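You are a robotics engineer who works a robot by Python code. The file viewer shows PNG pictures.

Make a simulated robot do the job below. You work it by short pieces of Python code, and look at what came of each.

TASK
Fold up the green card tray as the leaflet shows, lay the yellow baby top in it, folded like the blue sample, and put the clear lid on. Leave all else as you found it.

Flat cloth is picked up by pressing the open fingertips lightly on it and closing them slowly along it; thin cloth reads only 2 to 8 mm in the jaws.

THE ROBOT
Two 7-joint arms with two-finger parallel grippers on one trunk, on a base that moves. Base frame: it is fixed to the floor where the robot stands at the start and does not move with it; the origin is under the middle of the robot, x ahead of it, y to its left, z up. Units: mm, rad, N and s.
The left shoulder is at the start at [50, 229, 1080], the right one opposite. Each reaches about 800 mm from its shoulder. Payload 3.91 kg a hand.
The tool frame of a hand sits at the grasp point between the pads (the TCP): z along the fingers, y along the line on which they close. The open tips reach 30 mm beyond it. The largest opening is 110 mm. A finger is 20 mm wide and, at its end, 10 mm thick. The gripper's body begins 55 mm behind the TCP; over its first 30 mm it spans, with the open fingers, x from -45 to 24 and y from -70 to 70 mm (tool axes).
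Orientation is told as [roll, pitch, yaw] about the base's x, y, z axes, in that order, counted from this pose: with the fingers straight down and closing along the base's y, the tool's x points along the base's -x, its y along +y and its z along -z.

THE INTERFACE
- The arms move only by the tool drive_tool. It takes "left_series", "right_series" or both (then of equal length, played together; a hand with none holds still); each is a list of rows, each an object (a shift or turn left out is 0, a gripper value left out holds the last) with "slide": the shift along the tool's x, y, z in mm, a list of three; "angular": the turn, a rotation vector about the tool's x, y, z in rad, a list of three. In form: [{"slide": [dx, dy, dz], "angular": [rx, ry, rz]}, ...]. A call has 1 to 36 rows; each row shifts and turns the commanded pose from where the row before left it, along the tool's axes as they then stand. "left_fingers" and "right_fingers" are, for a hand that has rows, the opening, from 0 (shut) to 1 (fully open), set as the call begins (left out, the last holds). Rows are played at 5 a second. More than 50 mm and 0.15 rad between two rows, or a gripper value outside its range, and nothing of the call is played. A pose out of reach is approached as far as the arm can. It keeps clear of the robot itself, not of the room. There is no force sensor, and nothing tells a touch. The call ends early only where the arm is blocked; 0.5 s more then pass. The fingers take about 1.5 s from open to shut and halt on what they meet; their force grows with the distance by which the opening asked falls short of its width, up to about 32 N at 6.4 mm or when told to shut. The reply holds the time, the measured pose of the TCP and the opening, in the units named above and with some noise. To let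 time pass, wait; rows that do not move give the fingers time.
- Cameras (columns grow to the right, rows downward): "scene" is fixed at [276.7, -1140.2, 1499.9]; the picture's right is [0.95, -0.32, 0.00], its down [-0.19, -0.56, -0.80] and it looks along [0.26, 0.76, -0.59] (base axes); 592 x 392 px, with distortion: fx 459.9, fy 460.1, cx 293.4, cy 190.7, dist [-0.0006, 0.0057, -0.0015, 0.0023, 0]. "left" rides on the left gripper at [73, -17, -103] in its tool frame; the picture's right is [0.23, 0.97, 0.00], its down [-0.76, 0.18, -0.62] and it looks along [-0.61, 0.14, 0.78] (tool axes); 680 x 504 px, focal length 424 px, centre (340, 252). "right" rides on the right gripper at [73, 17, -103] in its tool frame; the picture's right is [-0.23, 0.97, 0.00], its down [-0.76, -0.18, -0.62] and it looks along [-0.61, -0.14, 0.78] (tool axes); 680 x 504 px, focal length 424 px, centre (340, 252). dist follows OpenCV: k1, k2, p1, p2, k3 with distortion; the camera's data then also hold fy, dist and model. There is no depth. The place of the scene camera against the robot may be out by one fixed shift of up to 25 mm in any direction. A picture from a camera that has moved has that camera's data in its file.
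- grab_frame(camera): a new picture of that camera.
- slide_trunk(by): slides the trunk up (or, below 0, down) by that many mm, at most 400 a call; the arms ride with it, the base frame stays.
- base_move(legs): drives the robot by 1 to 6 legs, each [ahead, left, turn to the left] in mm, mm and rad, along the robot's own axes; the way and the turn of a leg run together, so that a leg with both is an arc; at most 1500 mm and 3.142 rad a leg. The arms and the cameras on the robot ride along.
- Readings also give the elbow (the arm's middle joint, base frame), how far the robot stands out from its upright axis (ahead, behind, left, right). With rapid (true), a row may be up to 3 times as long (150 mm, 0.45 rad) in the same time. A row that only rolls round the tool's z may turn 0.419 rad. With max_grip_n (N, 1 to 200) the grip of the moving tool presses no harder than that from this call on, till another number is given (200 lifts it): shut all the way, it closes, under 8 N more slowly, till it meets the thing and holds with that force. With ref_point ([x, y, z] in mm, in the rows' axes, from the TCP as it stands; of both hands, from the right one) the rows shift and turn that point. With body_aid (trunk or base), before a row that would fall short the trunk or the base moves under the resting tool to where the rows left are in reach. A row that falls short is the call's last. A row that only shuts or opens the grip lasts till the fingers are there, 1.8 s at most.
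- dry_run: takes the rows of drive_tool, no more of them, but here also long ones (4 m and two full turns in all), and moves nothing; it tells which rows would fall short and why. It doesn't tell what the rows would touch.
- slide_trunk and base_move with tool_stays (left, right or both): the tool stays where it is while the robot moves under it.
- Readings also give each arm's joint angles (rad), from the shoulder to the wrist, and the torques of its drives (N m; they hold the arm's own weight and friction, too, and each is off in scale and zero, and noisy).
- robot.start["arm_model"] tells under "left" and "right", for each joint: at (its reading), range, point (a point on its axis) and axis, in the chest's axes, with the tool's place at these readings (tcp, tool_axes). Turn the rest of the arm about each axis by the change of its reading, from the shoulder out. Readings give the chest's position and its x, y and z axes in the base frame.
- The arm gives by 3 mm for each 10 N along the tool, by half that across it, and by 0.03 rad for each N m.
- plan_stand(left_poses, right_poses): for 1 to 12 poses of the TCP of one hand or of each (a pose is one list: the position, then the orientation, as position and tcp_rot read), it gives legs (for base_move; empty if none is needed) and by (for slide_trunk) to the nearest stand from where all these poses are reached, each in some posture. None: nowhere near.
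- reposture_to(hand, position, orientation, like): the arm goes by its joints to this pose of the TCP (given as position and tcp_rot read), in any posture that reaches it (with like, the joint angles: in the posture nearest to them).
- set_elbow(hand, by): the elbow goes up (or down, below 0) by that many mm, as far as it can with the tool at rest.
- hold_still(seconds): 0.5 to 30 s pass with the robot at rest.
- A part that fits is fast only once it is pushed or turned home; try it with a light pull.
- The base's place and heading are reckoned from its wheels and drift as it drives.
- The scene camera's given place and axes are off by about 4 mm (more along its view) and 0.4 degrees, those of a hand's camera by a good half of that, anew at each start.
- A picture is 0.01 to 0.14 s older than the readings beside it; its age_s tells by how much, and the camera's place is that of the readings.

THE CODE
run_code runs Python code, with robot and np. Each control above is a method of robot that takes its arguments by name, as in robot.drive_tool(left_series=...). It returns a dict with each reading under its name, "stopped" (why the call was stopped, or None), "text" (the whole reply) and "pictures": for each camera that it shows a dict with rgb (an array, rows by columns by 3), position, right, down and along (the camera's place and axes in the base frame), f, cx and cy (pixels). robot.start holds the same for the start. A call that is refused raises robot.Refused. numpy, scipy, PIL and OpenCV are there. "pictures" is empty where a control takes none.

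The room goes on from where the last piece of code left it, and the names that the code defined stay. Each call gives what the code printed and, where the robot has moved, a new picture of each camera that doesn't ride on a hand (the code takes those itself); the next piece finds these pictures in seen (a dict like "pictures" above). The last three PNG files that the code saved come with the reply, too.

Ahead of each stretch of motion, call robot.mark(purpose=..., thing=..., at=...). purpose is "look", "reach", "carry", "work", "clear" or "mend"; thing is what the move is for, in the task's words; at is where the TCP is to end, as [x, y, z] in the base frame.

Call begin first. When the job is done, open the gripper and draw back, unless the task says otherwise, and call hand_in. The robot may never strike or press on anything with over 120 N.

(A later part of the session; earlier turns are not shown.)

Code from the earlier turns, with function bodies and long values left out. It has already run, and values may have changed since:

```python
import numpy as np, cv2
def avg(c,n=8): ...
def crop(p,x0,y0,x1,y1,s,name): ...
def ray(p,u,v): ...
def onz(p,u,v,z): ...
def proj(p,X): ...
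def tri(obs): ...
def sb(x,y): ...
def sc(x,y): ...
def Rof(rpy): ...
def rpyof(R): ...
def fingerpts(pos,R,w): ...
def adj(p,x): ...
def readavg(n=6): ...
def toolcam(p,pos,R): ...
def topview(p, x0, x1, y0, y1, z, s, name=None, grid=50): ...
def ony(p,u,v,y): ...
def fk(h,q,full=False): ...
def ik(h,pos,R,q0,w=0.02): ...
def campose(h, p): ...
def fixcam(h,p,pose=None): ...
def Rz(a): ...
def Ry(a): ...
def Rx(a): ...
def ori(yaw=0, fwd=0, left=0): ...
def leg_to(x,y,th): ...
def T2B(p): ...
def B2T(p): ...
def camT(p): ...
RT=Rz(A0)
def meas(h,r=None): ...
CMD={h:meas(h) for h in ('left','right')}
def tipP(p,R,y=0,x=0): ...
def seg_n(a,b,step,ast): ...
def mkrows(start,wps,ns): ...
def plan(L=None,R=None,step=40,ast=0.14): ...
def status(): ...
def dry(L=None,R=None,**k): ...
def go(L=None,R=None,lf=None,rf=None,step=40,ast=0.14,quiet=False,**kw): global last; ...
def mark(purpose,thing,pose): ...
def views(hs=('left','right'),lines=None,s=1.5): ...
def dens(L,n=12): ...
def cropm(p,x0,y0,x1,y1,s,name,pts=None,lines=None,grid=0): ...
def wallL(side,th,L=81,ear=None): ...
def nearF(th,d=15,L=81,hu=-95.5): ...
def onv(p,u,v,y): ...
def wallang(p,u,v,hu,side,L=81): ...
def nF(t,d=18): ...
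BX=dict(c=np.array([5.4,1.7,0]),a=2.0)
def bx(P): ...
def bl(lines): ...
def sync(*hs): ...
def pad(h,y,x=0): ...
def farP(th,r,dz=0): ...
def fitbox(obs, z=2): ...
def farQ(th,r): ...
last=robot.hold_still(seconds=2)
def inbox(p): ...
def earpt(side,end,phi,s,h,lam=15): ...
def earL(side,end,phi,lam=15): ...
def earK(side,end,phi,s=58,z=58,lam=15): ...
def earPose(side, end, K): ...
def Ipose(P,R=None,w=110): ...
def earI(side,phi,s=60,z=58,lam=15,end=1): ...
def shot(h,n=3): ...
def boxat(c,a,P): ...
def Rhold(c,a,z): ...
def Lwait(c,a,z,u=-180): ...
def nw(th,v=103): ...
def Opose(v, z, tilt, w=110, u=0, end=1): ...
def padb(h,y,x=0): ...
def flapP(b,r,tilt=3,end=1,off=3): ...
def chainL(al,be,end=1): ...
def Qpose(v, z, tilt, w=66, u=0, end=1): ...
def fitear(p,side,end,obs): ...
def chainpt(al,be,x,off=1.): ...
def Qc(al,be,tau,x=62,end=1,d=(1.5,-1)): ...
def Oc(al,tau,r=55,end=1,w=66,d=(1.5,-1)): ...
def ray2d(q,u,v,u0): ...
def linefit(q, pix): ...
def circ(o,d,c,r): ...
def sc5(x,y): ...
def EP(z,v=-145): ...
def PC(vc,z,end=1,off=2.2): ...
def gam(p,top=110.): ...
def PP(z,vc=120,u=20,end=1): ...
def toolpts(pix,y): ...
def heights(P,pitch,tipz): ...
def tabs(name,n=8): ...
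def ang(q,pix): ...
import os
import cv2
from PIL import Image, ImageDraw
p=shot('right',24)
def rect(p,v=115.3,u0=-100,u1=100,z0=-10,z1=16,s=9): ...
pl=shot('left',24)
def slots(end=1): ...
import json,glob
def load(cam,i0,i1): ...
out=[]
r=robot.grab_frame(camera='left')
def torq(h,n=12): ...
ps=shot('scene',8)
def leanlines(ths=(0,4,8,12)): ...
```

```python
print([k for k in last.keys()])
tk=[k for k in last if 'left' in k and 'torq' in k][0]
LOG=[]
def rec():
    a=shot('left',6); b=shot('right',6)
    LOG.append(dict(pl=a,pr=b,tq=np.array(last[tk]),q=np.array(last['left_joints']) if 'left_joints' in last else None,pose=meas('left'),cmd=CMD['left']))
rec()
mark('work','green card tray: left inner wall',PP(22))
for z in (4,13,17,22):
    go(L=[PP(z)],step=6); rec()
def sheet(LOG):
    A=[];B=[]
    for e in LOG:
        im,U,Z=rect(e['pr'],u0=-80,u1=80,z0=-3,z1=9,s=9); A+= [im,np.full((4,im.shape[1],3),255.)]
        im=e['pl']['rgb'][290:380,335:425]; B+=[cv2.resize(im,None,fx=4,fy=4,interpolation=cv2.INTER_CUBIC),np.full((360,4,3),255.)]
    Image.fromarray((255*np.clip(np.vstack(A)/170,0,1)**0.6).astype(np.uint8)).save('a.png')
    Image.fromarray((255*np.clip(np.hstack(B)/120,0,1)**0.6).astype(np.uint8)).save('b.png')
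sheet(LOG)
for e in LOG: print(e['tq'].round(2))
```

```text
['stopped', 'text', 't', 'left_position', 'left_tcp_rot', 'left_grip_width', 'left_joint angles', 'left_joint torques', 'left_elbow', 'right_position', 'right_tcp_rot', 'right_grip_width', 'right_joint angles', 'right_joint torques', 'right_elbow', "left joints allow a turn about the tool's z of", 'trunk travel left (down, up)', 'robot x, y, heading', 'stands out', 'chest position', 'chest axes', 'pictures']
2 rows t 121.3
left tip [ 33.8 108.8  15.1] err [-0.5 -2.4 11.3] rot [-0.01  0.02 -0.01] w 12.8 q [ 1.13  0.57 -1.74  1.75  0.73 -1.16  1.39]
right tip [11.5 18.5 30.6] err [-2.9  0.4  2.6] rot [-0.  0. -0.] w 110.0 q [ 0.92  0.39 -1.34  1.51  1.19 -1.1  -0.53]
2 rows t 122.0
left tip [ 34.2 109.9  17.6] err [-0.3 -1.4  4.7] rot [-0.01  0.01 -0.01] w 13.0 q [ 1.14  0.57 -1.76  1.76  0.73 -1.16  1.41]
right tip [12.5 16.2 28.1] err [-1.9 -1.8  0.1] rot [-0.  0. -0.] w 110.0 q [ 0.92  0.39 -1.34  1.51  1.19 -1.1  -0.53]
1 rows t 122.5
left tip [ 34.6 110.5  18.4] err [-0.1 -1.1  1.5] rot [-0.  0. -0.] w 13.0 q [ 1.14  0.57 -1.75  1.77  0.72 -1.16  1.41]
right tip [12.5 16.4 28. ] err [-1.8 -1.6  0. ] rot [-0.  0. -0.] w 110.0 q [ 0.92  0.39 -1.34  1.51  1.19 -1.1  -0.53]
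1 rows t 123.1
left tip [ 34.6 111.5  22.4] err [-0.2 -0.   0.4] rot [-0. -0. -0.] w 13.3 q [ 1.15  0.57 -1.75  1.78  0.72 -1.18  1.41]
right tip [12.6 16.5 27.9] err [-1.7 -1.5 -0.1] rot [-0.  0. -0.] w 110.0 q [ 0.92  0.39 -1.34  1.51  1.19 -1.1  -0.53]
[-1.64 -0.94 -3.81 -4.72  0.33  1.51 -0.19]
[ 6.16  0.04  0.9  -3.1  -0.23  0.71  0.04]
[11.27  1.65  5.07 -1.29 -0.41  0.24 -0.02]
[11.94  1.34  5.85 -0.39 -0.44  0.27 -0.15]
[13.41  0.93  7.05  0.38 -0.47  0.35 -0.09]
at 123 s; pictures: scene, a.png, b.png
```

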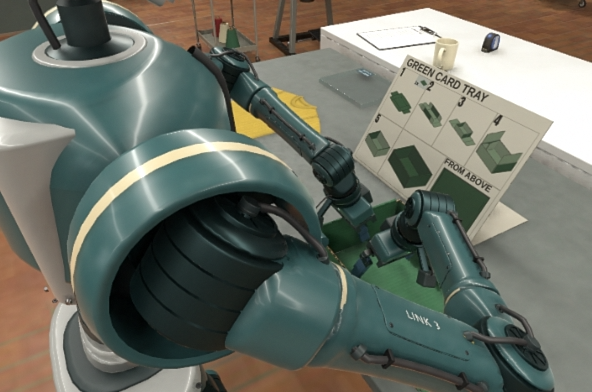

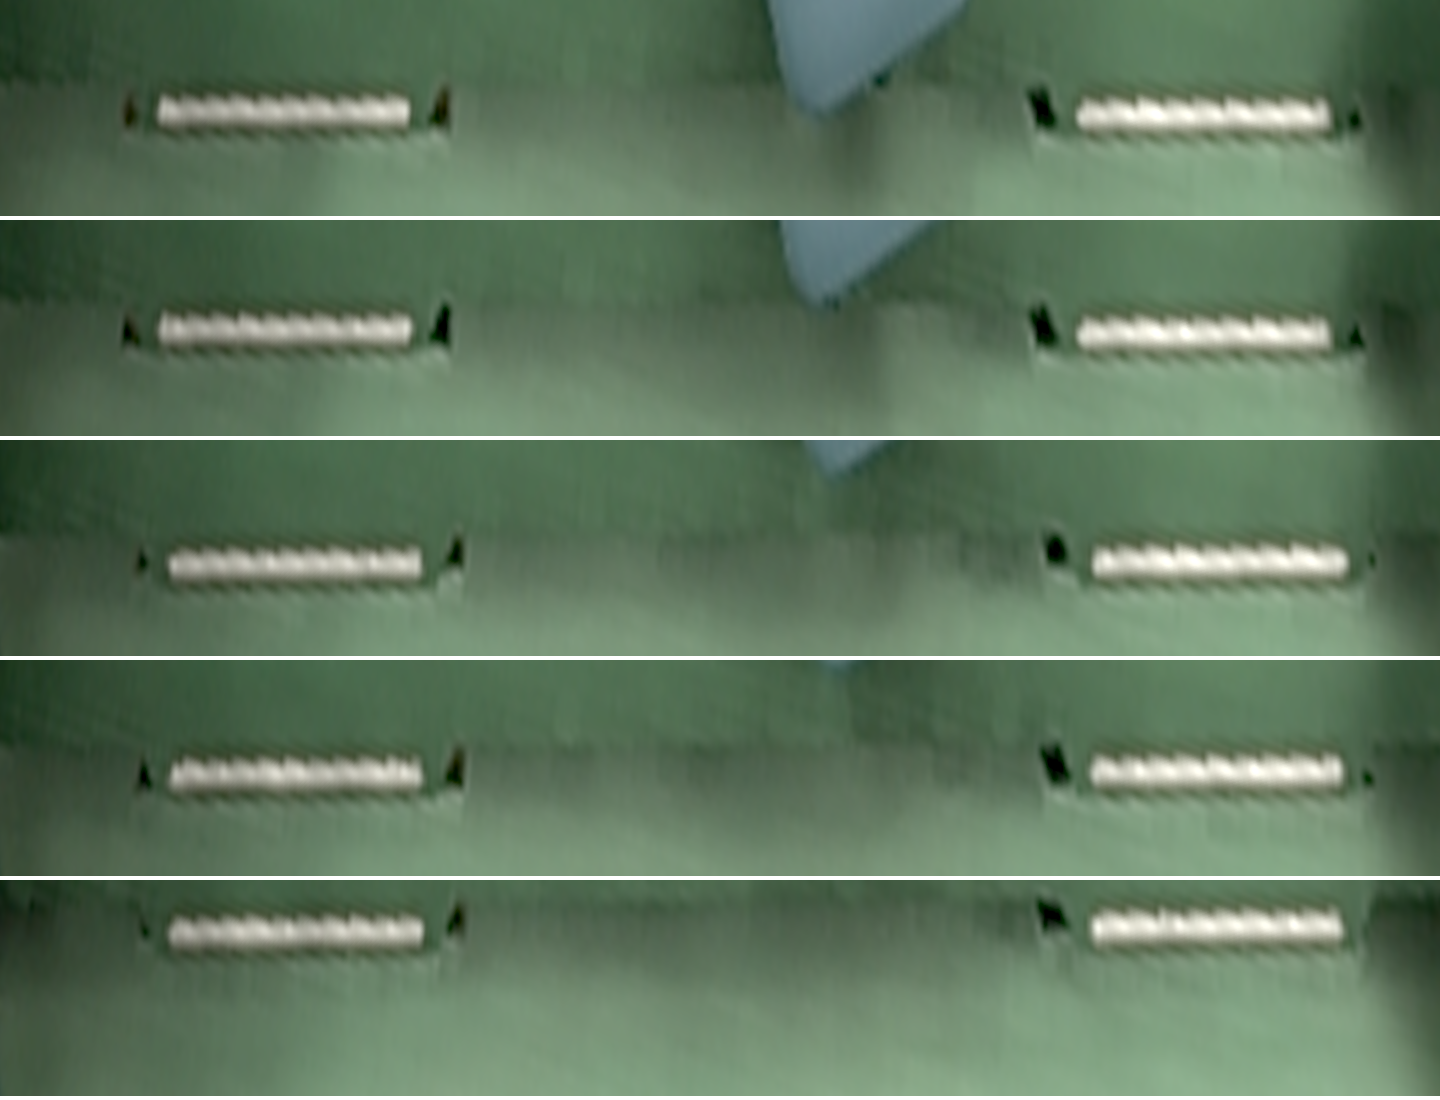

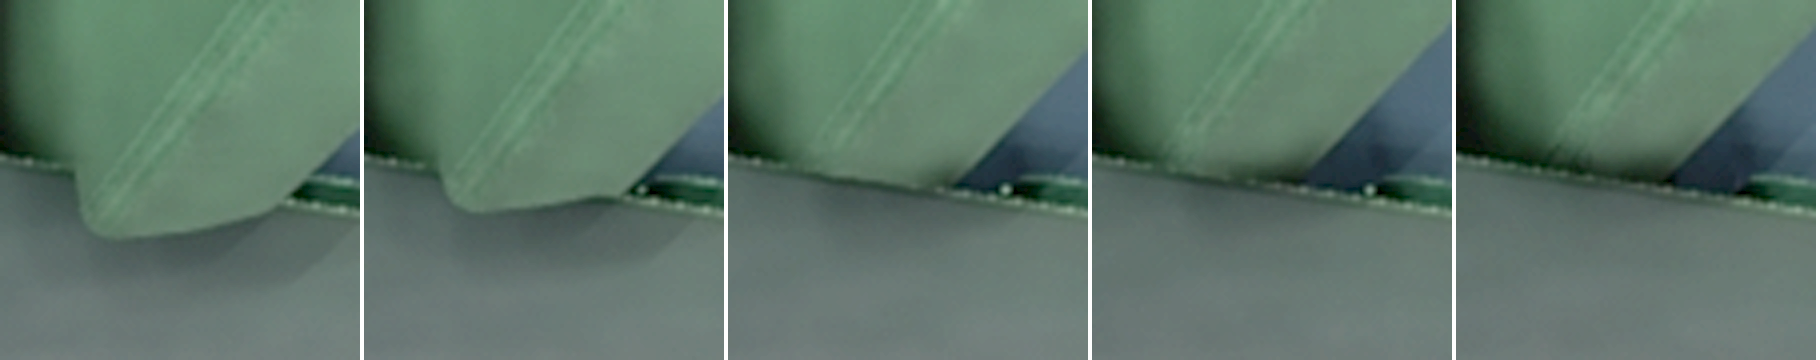

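```python
q=np.array(last['left_joint angles']); pos,R,pts,axs=fk('left',q,True)
J=np.vstack([np.cross(axs,(pos-pts)/1000).T,axs.T])
for e in LOG[:4]:
    dt=e['tq']-LOG[-1]['tq']
    w=np.linalg.lstsq(J.T,-dt,rcond=None)[0]
    print('F',w[:3].round(1),'M',w[3:].round(2),'res',(J.T@w+dt).round(2))
for nm,off in (('palm',[24,0,-57]),('cam',[80,-5,-85])):
    c=pos+R@np.array(off,float); Jc=np.cross(axs,(c-pts)/1000).T
    dt=LOG[0]['tq']-LOG[-1]['tq']; F=np.linalg.lstsq(Jc.T,-dt,rcond=None)[0]
    print(nm,F.round(1),(Jc.T@F+dt).round(2))
V=views()
```

```text
F [-7.9 10.1 47.4] M [-0.53  1.2  -0.14] res [-0.03  0.    0.04  0.   -0.01 -0.02 -0.02]
F [-6.   6.4 25.8] M [-0.9   0.63 -0.28] res [ 0.29 -0.04 -0.37 -0.    0.12  0.17  0.21]
F [-2.5  0.1  8. ] M [-0.13  0.08 -0.07] res [ 0.07 -0.01 -0.09 -0.    0.03  0.04  0.05]
F [-0.8 -0.2  4.6] M [-0.02  0.12  0.04] res [-0.03  0.    0.03  0.   -0.01 -0.01 -0.02]
palm [-6.5 10.1 47.7] [ 0.06 -0.08 -0.04 -0.07  0.16 -0.08 -0.34]
cam [ 1.   9.7 48.5] [-0.11 -0.14  0.25 -0.8   1.9   0.12 -0.79]
at 123 s; pictures: a.png, b.png
```

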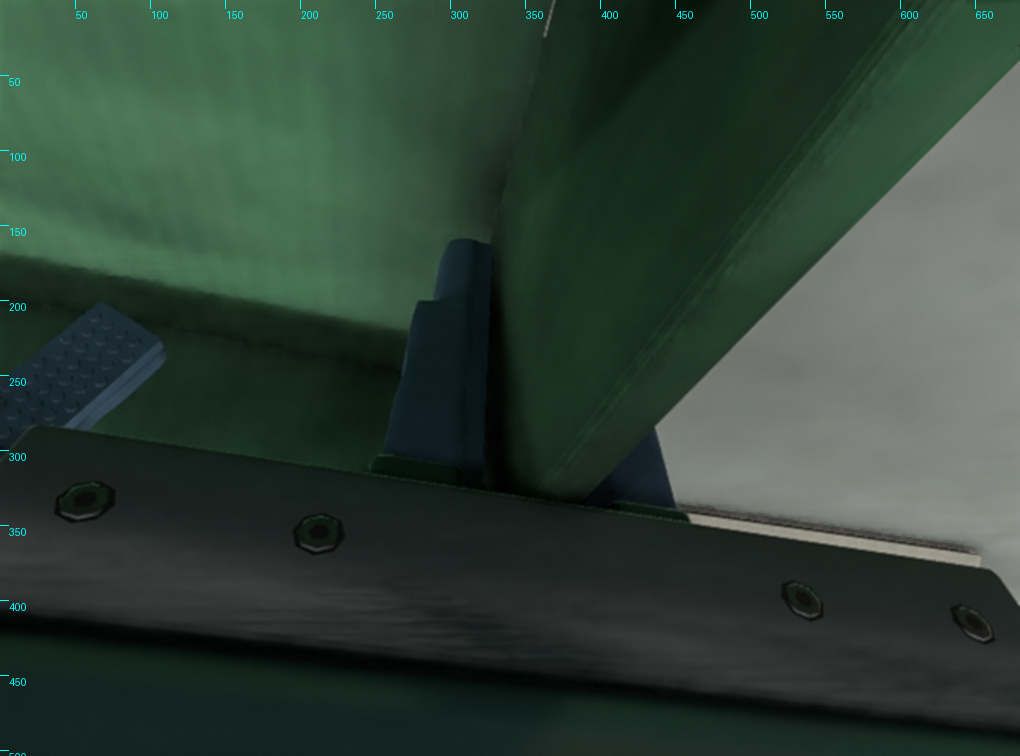

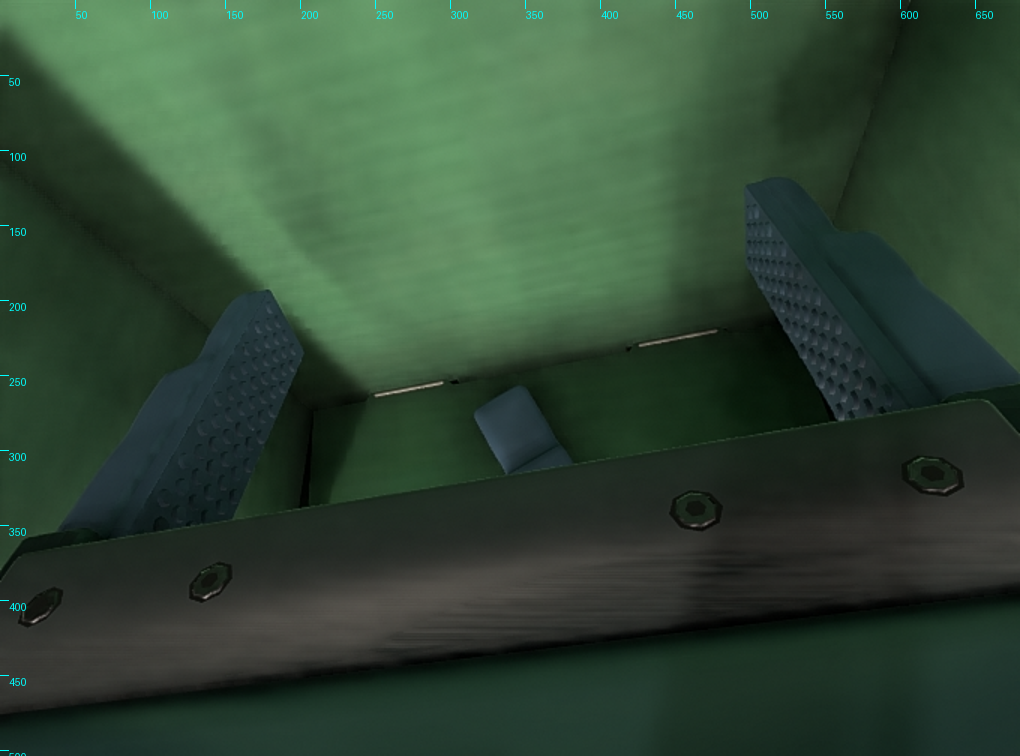

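```python
idx=sorted((int(os.path.basename(f).split('_')[0]),os.path.basename(f).split('_')[1][:-5]) for f in glob.glob('pics/*.json'))
grp=[]
for i,c in idx:
    if i<430 or i>730: continue
    j=json.load(open(f'pics/{i:03d}_{c}.json')); P=B2T(j['position']) if 'position' in j else np.zeros(3)
    if grp and grp[-1][0]==c and np.linalg.norm(grp[-1][3]-P)<1.2 and i==grp[-1][2]+1: grp[-1][2]=i
    else: grp.append([c,i,i,P])
for g in grp:
    if g[0]!='scene': print(g[0],g[1],g[2],g[3].round(1))
```

```text
left 441 448 [-85.1  98.1 111.6]
left 461 466 [-84.5  97.1 112.8]
left 468 473 [-85.5  95.6 122.1]
right 485 487 [  -9.3 -169.3  207.9]
left 488 490 [-85.5  95.6 122.1]
left 493 498 [-84.6  98.7 111.5]
left 500 505 [-83.3  97.8 111.9]
left 518 523 [-83.6  99.4 111.5]
left 525 530 [-85.7  97.  117. ]
right 575 582 [  -8.6 -102.5  118.3]
right 584 591 [  -8.6 -102.5  118.3]
right 594 601 [ -11.3 -104.1  119.4]
left 602 607 [-84.6  96.1 113.1]
right 610 617 [ -11.2 -103.6  119.3]
left 618 623 [-83.9  97.  111.8]
right 646 653 [ -11.7 -103.5  119.5]
left 654 659 [-84.   96.3 110.4]
right 661 668 [ -11.7 -103.5  119.5]
left 669 671 [-84.   96.3 110.4]
right 672 674 [ -11.7 -103.5  119.5]
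right 678 701 [ -11.7 -103.5  119.5]
left 702 726 [-84.   96.3 110.4]
at 123 s; pictures: none, as the robot has not moved
```

```python
out=[]
Q=[load('right',a,b)[0] for a,b in [(575,583),(594,602),(610,618),(678,702)]]+[LOG[2]['pr'],LOG[4]['pr']]
for k,q in enumerate(Q):
    z0=-2 if k<5 else 0
    im1,U,Z=rect(q,u0=-72,u1=-25,z0=z0,z1=z0+10,s=12); im2,U,Z=rect(q,u0=28,u1=75,z0=z0,z1=z0+10,s=12)
    im=np.hstack([im1,im2]); out.append(im); out.append(np.full((4,im.shape[1],3),255.))
Image.fromarray((255*np.clip(np.vstack(out)/170,0,1)**0.6).astype(np.uint8)).save('a.png')
out=[]
for a,b in [(441,449),(461,467),(493,499),(500,506),(518,524),(525,531),(602,608),(618,624)]:
    q,n=load('left',a,b)
    im=np.vstack([q['rgb'][0:70,350:395],q['rgb'][280:360,345:390][:, :45]]); out.append(cv2.resize(im,None,fx=5,fy=5,interpolation=cv2.INTER_CUBIC)); out.append(np.full((750,4,3),255.))
Image.fromarray((255*np.clip(np.hstack(out)/120,0,1)**0.6).astype(np.uint8)).save('b.png')
```

```text
at 123 s; pictures: a.png, b.png
```

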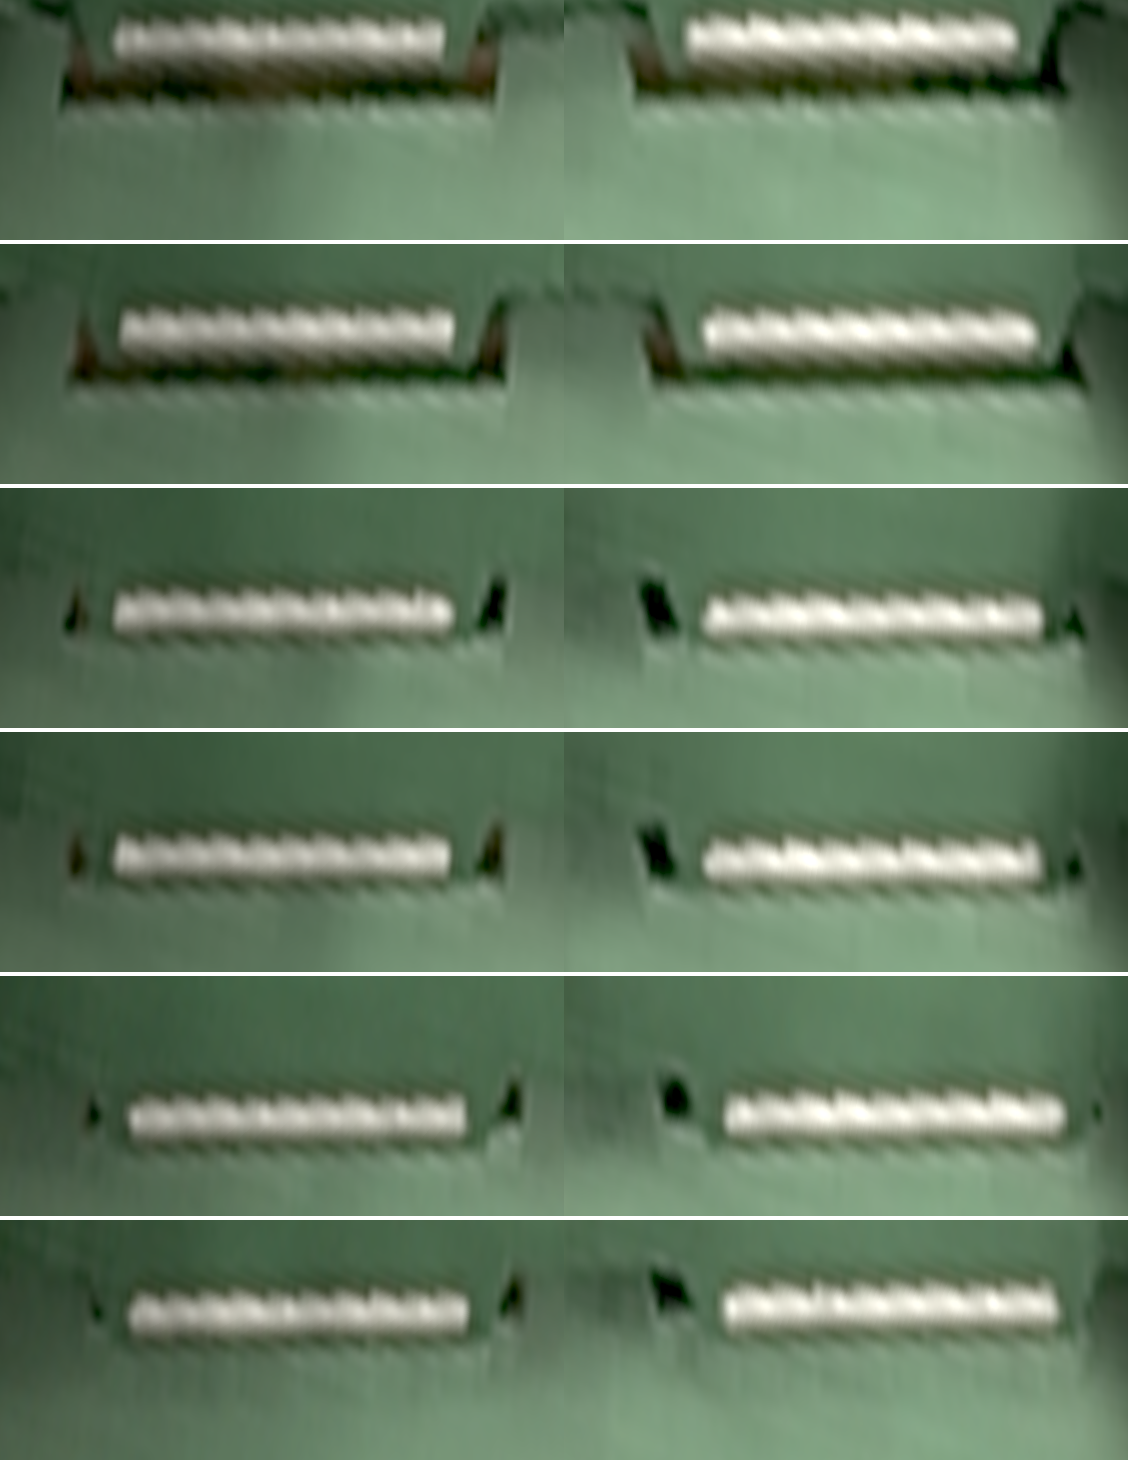

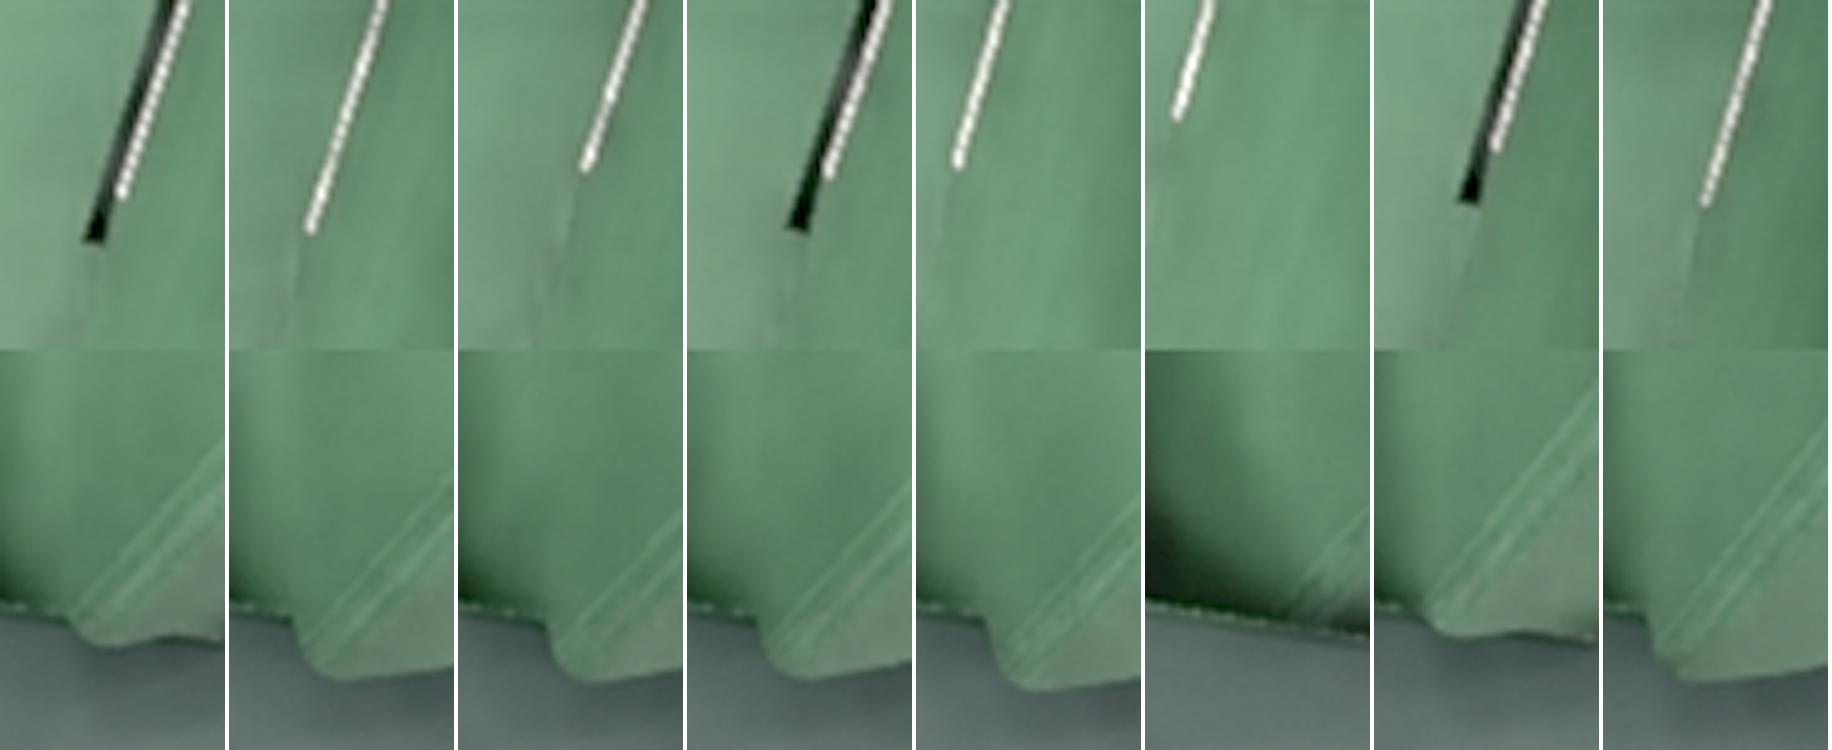

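```python
def PR(zp,vc=119.5,roll=7,end=1,up=-34,pitch=22):
    R=Rz(BX['a'])@Rx(end*roll)@ori(0,pitch,0)
    return (bx([up,end*vc,zp])-R@np.array([24,0,-55.]),R)
def wrench(h,t0):
    q=np.array(last[h+'_joint angles']); pos,R,pts,axs=fk(h,q,True)
    c=pos+R@np.array([24,0,-57.]); Jc=np.cross(axs,(c-pts)/1000).T
    return np.linalg.lstsq(Jc.T,-(np.array(last[h+'_joint torques'])-t0),rcond=None)[0].round(1)
print(np.round(CMD['left'][0],1),np.round(PR(92,122,0)[0],1))
T0=LOG[-1]['tq']; LOG=[]
mark('work','green card tray: left inner wall',PR(80))
go(L=[PR(91),PR(86),PR(80)],lf=24,step=6,ast=0.04); rec(); print(wrench('left',T0))
go(L=[PR(80)]*3,lf=0,max_grip_n=20); rec(); print(wrench('left',T0))
sheet(LOG)
cropm(gam(LOG[-1]['pl'],110.),200,0,680,400,2.5,'c.png',grid=20)
```

```text
[ 23.6 111.9  49.8] [ 23.6 111.9  50. ]
6 rows t 125.0
left tip [ 36.  115.4  16.2] err [ 1.1 -2.   5.6] rot [-0.01  0.01 -0.01] w 24.2 q [ 1.15  0.51 -1.78  1.73  0.71 -1.28  1.4 ]
right tip [12.4 16.8 27.8] err [-2.  -1.3 -0.2] rot [-0.  0. -0.] w 110.0 q [ 0.92  0.39 -1.34  1.5   1.19 -1.1  -0.53]
[-2.5  2.3 17. ]
3 rows t 126.4
left tip [ 34.8 115.9  16.2] err [ 0.  -1.   5.7] rot [-0.03  0.01 -0.  ] w 14.9 q [ 1.15  0.52 -1.77  1.74  0.72 -1.26  1.4 ]
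right tip [12.6 17.1 28. ] err [-1.8 -0.9  0. ] rot [-0.  0. -0.] w 110.0 q [ 0.92  0.39 -1.34  1.51  1.19 -1.1  -0.53]
[-2.1  5.5 18.2]
at 126 s; pictures: scene, a.png, b.png, c.png
```

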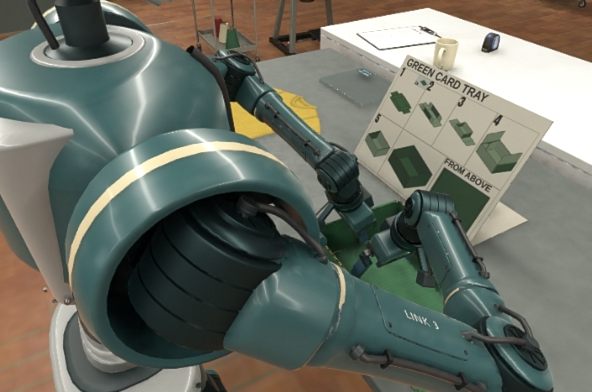

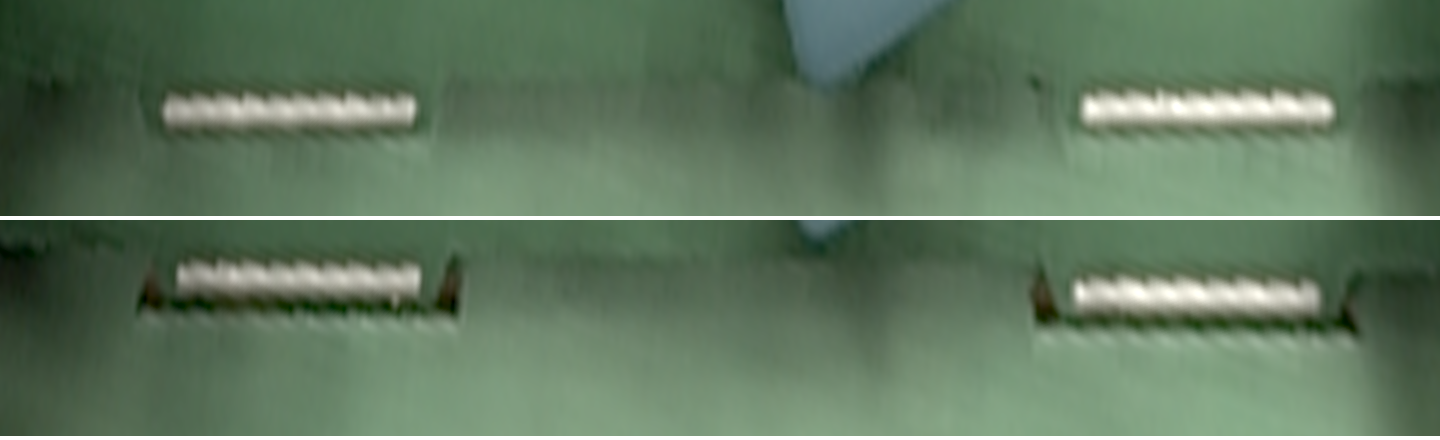

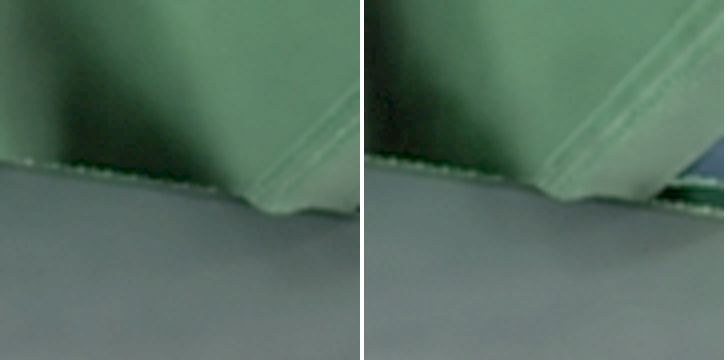

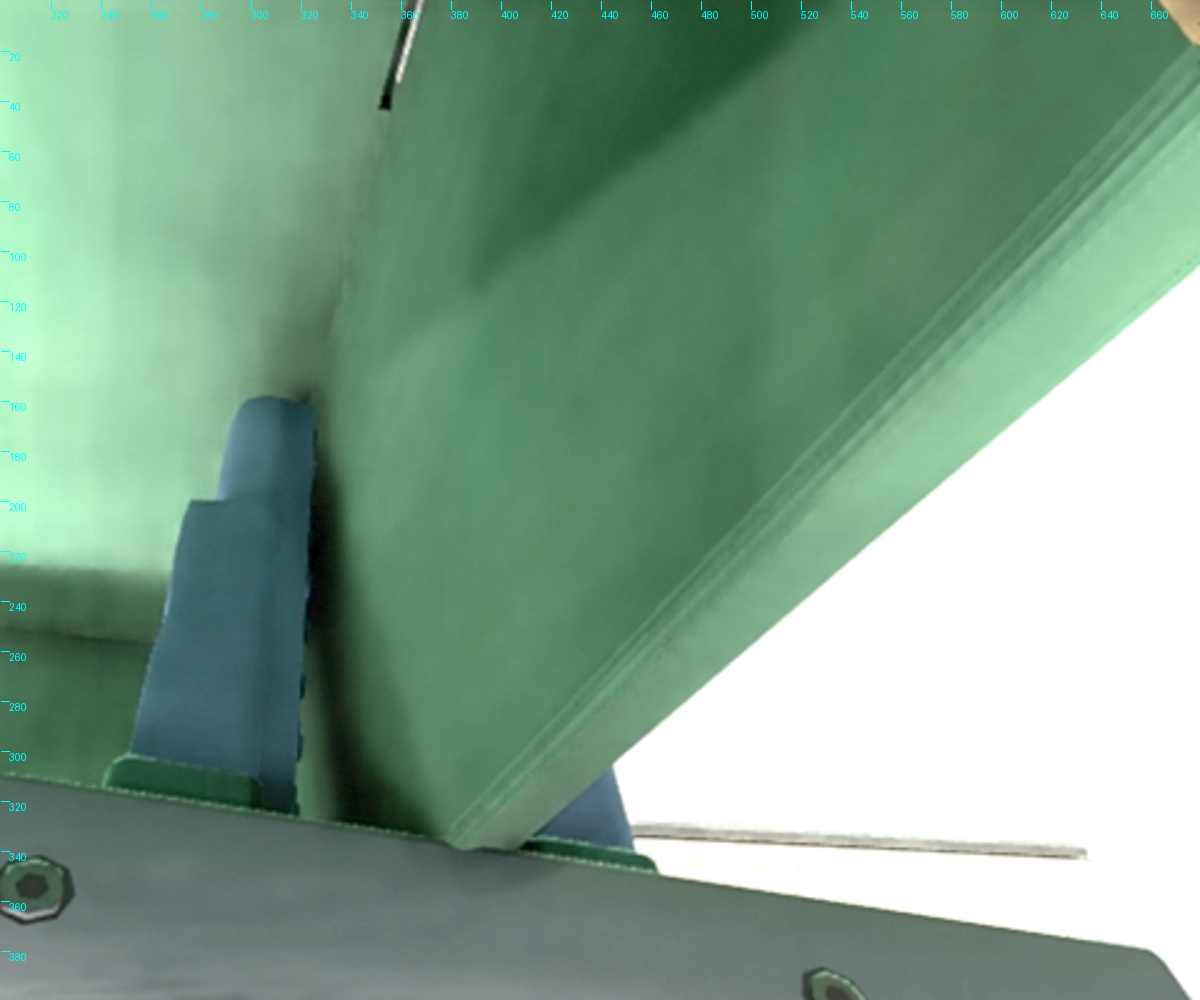

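```python
go(L=[PR(65)],step=5); rec(); print(wrench('left',T0))
sheet(LOG)
cropm(gam(LOG[-1]['pl'],110.),200,0,680,400,2.5,'c.png',grid=20)
```

```text
3 rows t 127.3
left tip [ 34.9 116.1  16.4] err [ 0.1 -0.6 20.9] rot [-0.03  0.01 -0.  ] w 15.1 q [ 1.14  0.52 -1.76  1.72  0.71 -1.25  1.39]
right tip [10.5 17.8 28.2] err [-3.9 -0.3  0.2] rot [-0. -0. -0.] w 110.0 q [ 0.92  0.39 -1.35  1.5   1.19 -1.1  -0.53]
[-1.7 11.8 45.9]
at 127 s; pictures: scene, a.png, b.png, c.png
```

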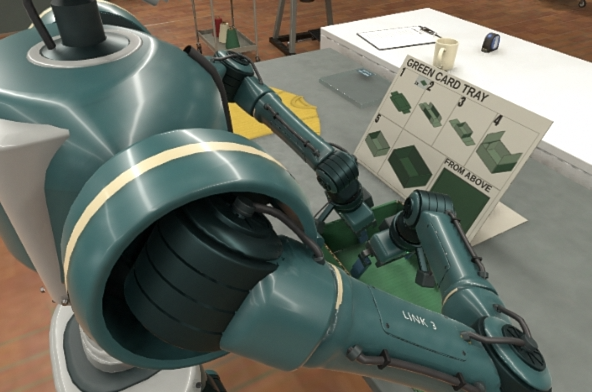

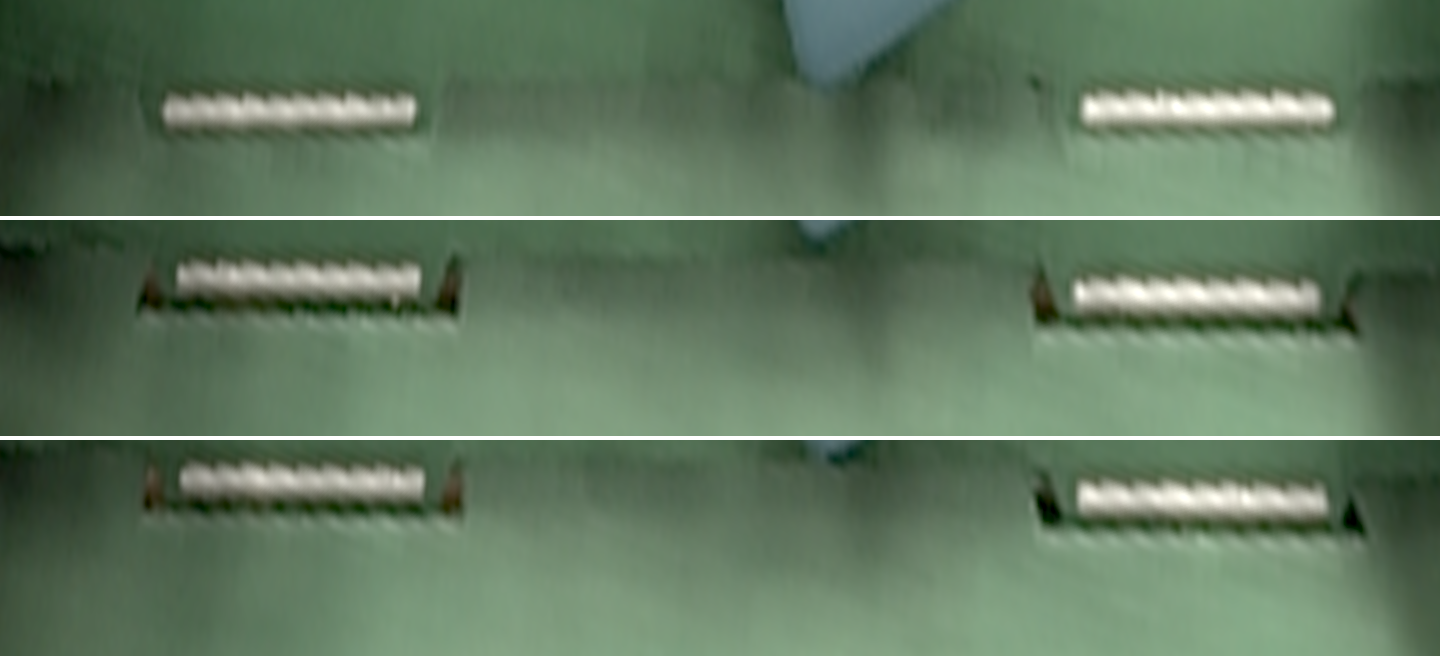

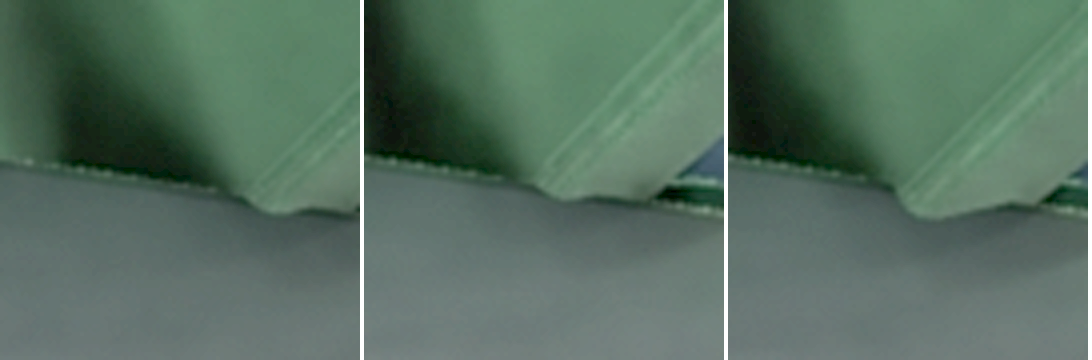

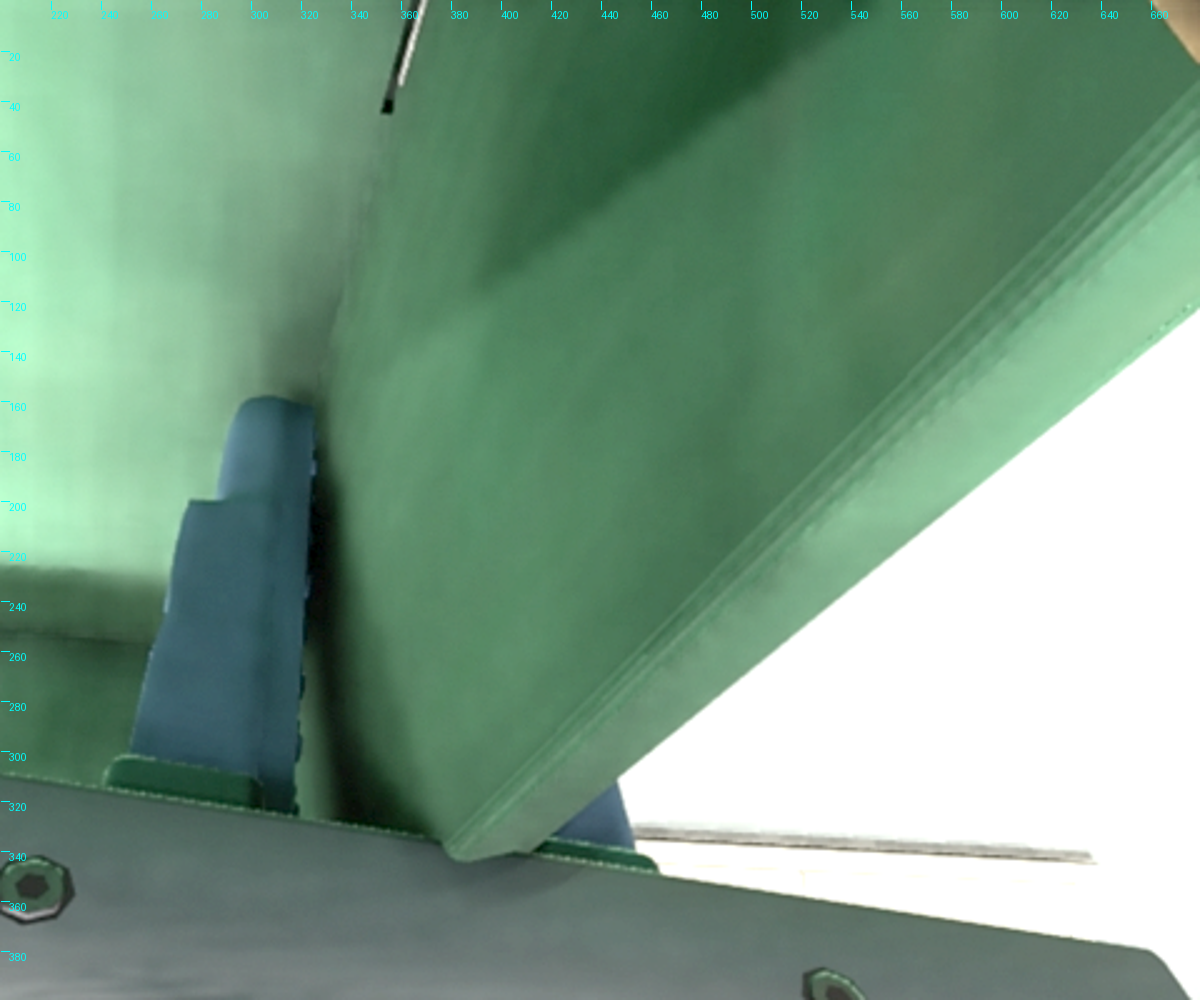

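```python
best=[]
Lc=np.array([260,150,90.])
for i,c in idx:
    if c=='scene': continue
    j=json.load(open(f'pics/{i:03d}_{c}.json'))
    P=B2T(j['position']); al=RT.T@np.array(j['along']); ri=RT.T@np.array(j['right']); dn=RT.T@np.array(j['down'])
    X=Lc-P; d=X@al
    if d<50: continue
    x=340+424*(X@ri)/d; y=252+424*(X@dn)/d
    if 0<x<680 and -50<y<400: best.append((round(np.linalg.norm(X)),i,c,round(x),round(y)))
seen_=set()
for b in sorted(best):
    k=(b[0]//5,b[2],b[3]//10,b[4]//10)
    if k not in seen_: seen_.add(k); print(b)
```

```text
(469, 46, 'left', 380, 265)
(494, 81, 'right', 127, 393)
(507, 76, 'right', 123, 384)
(529, 85, 'right', 107, 377)
(529, 102, 'right', 103, 381)
(552, 90, 'right', 75, 383)
(555, 68, 'right', 58, 392)
(592, 59, 'right', 46, 375)
(645, 41, 'right', 251, 381)
at 127 s; pictures: none, as the robot has not moved
```

```python
q,n=load('left',44,52); print(n)
cropm(q,150,40,600,400,3.6,'a.png',grid=0)
ps=shot('scene',30)
cropm(ps,350,50,560,250,7,'b.png',grid=0)
```

```text
3
Traceback (most recent call last):
  File "code87", line 2, in <module>
    cropm(q,150,40,600,400,3.6,'a.png',grid=0)
    ~~~~~^^^^^^^^^^^^^^^^^^^^^^^^^^^^^^^^^^^^^
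  File "code14", line 20, in cropm
    _cropm(p,x0,y0,x1,y1,s,name,pts,lines,grid)
    ~~~~~~^^^^^^^^^^^^^^^^^^^^^^^^^^^^^^^^^^^^^
  File "code4", line 14, in cropm
    im=Image.fromarray(p['rgb'][y0:y1,x0:x1]); im=im.resize((int(im.width*s),int(im.height*s)),Image.BICUBIC)
TypeError: Cannot handle this data type: (1, 1, 3), <f8
at 127 s; pictures: none, as the robot has not moved
```

```python
q['rgb']=q['rgb'].astype(np.uint8)
cropm(q,150,40,600,400,3.6,'a.png',grid=0)
ps=shot('scene',30)
cropm(ps,350,50,560,250,7,'b.png',grid=0)
```

```text
at 127 s; pictures: a.png, b.png
```

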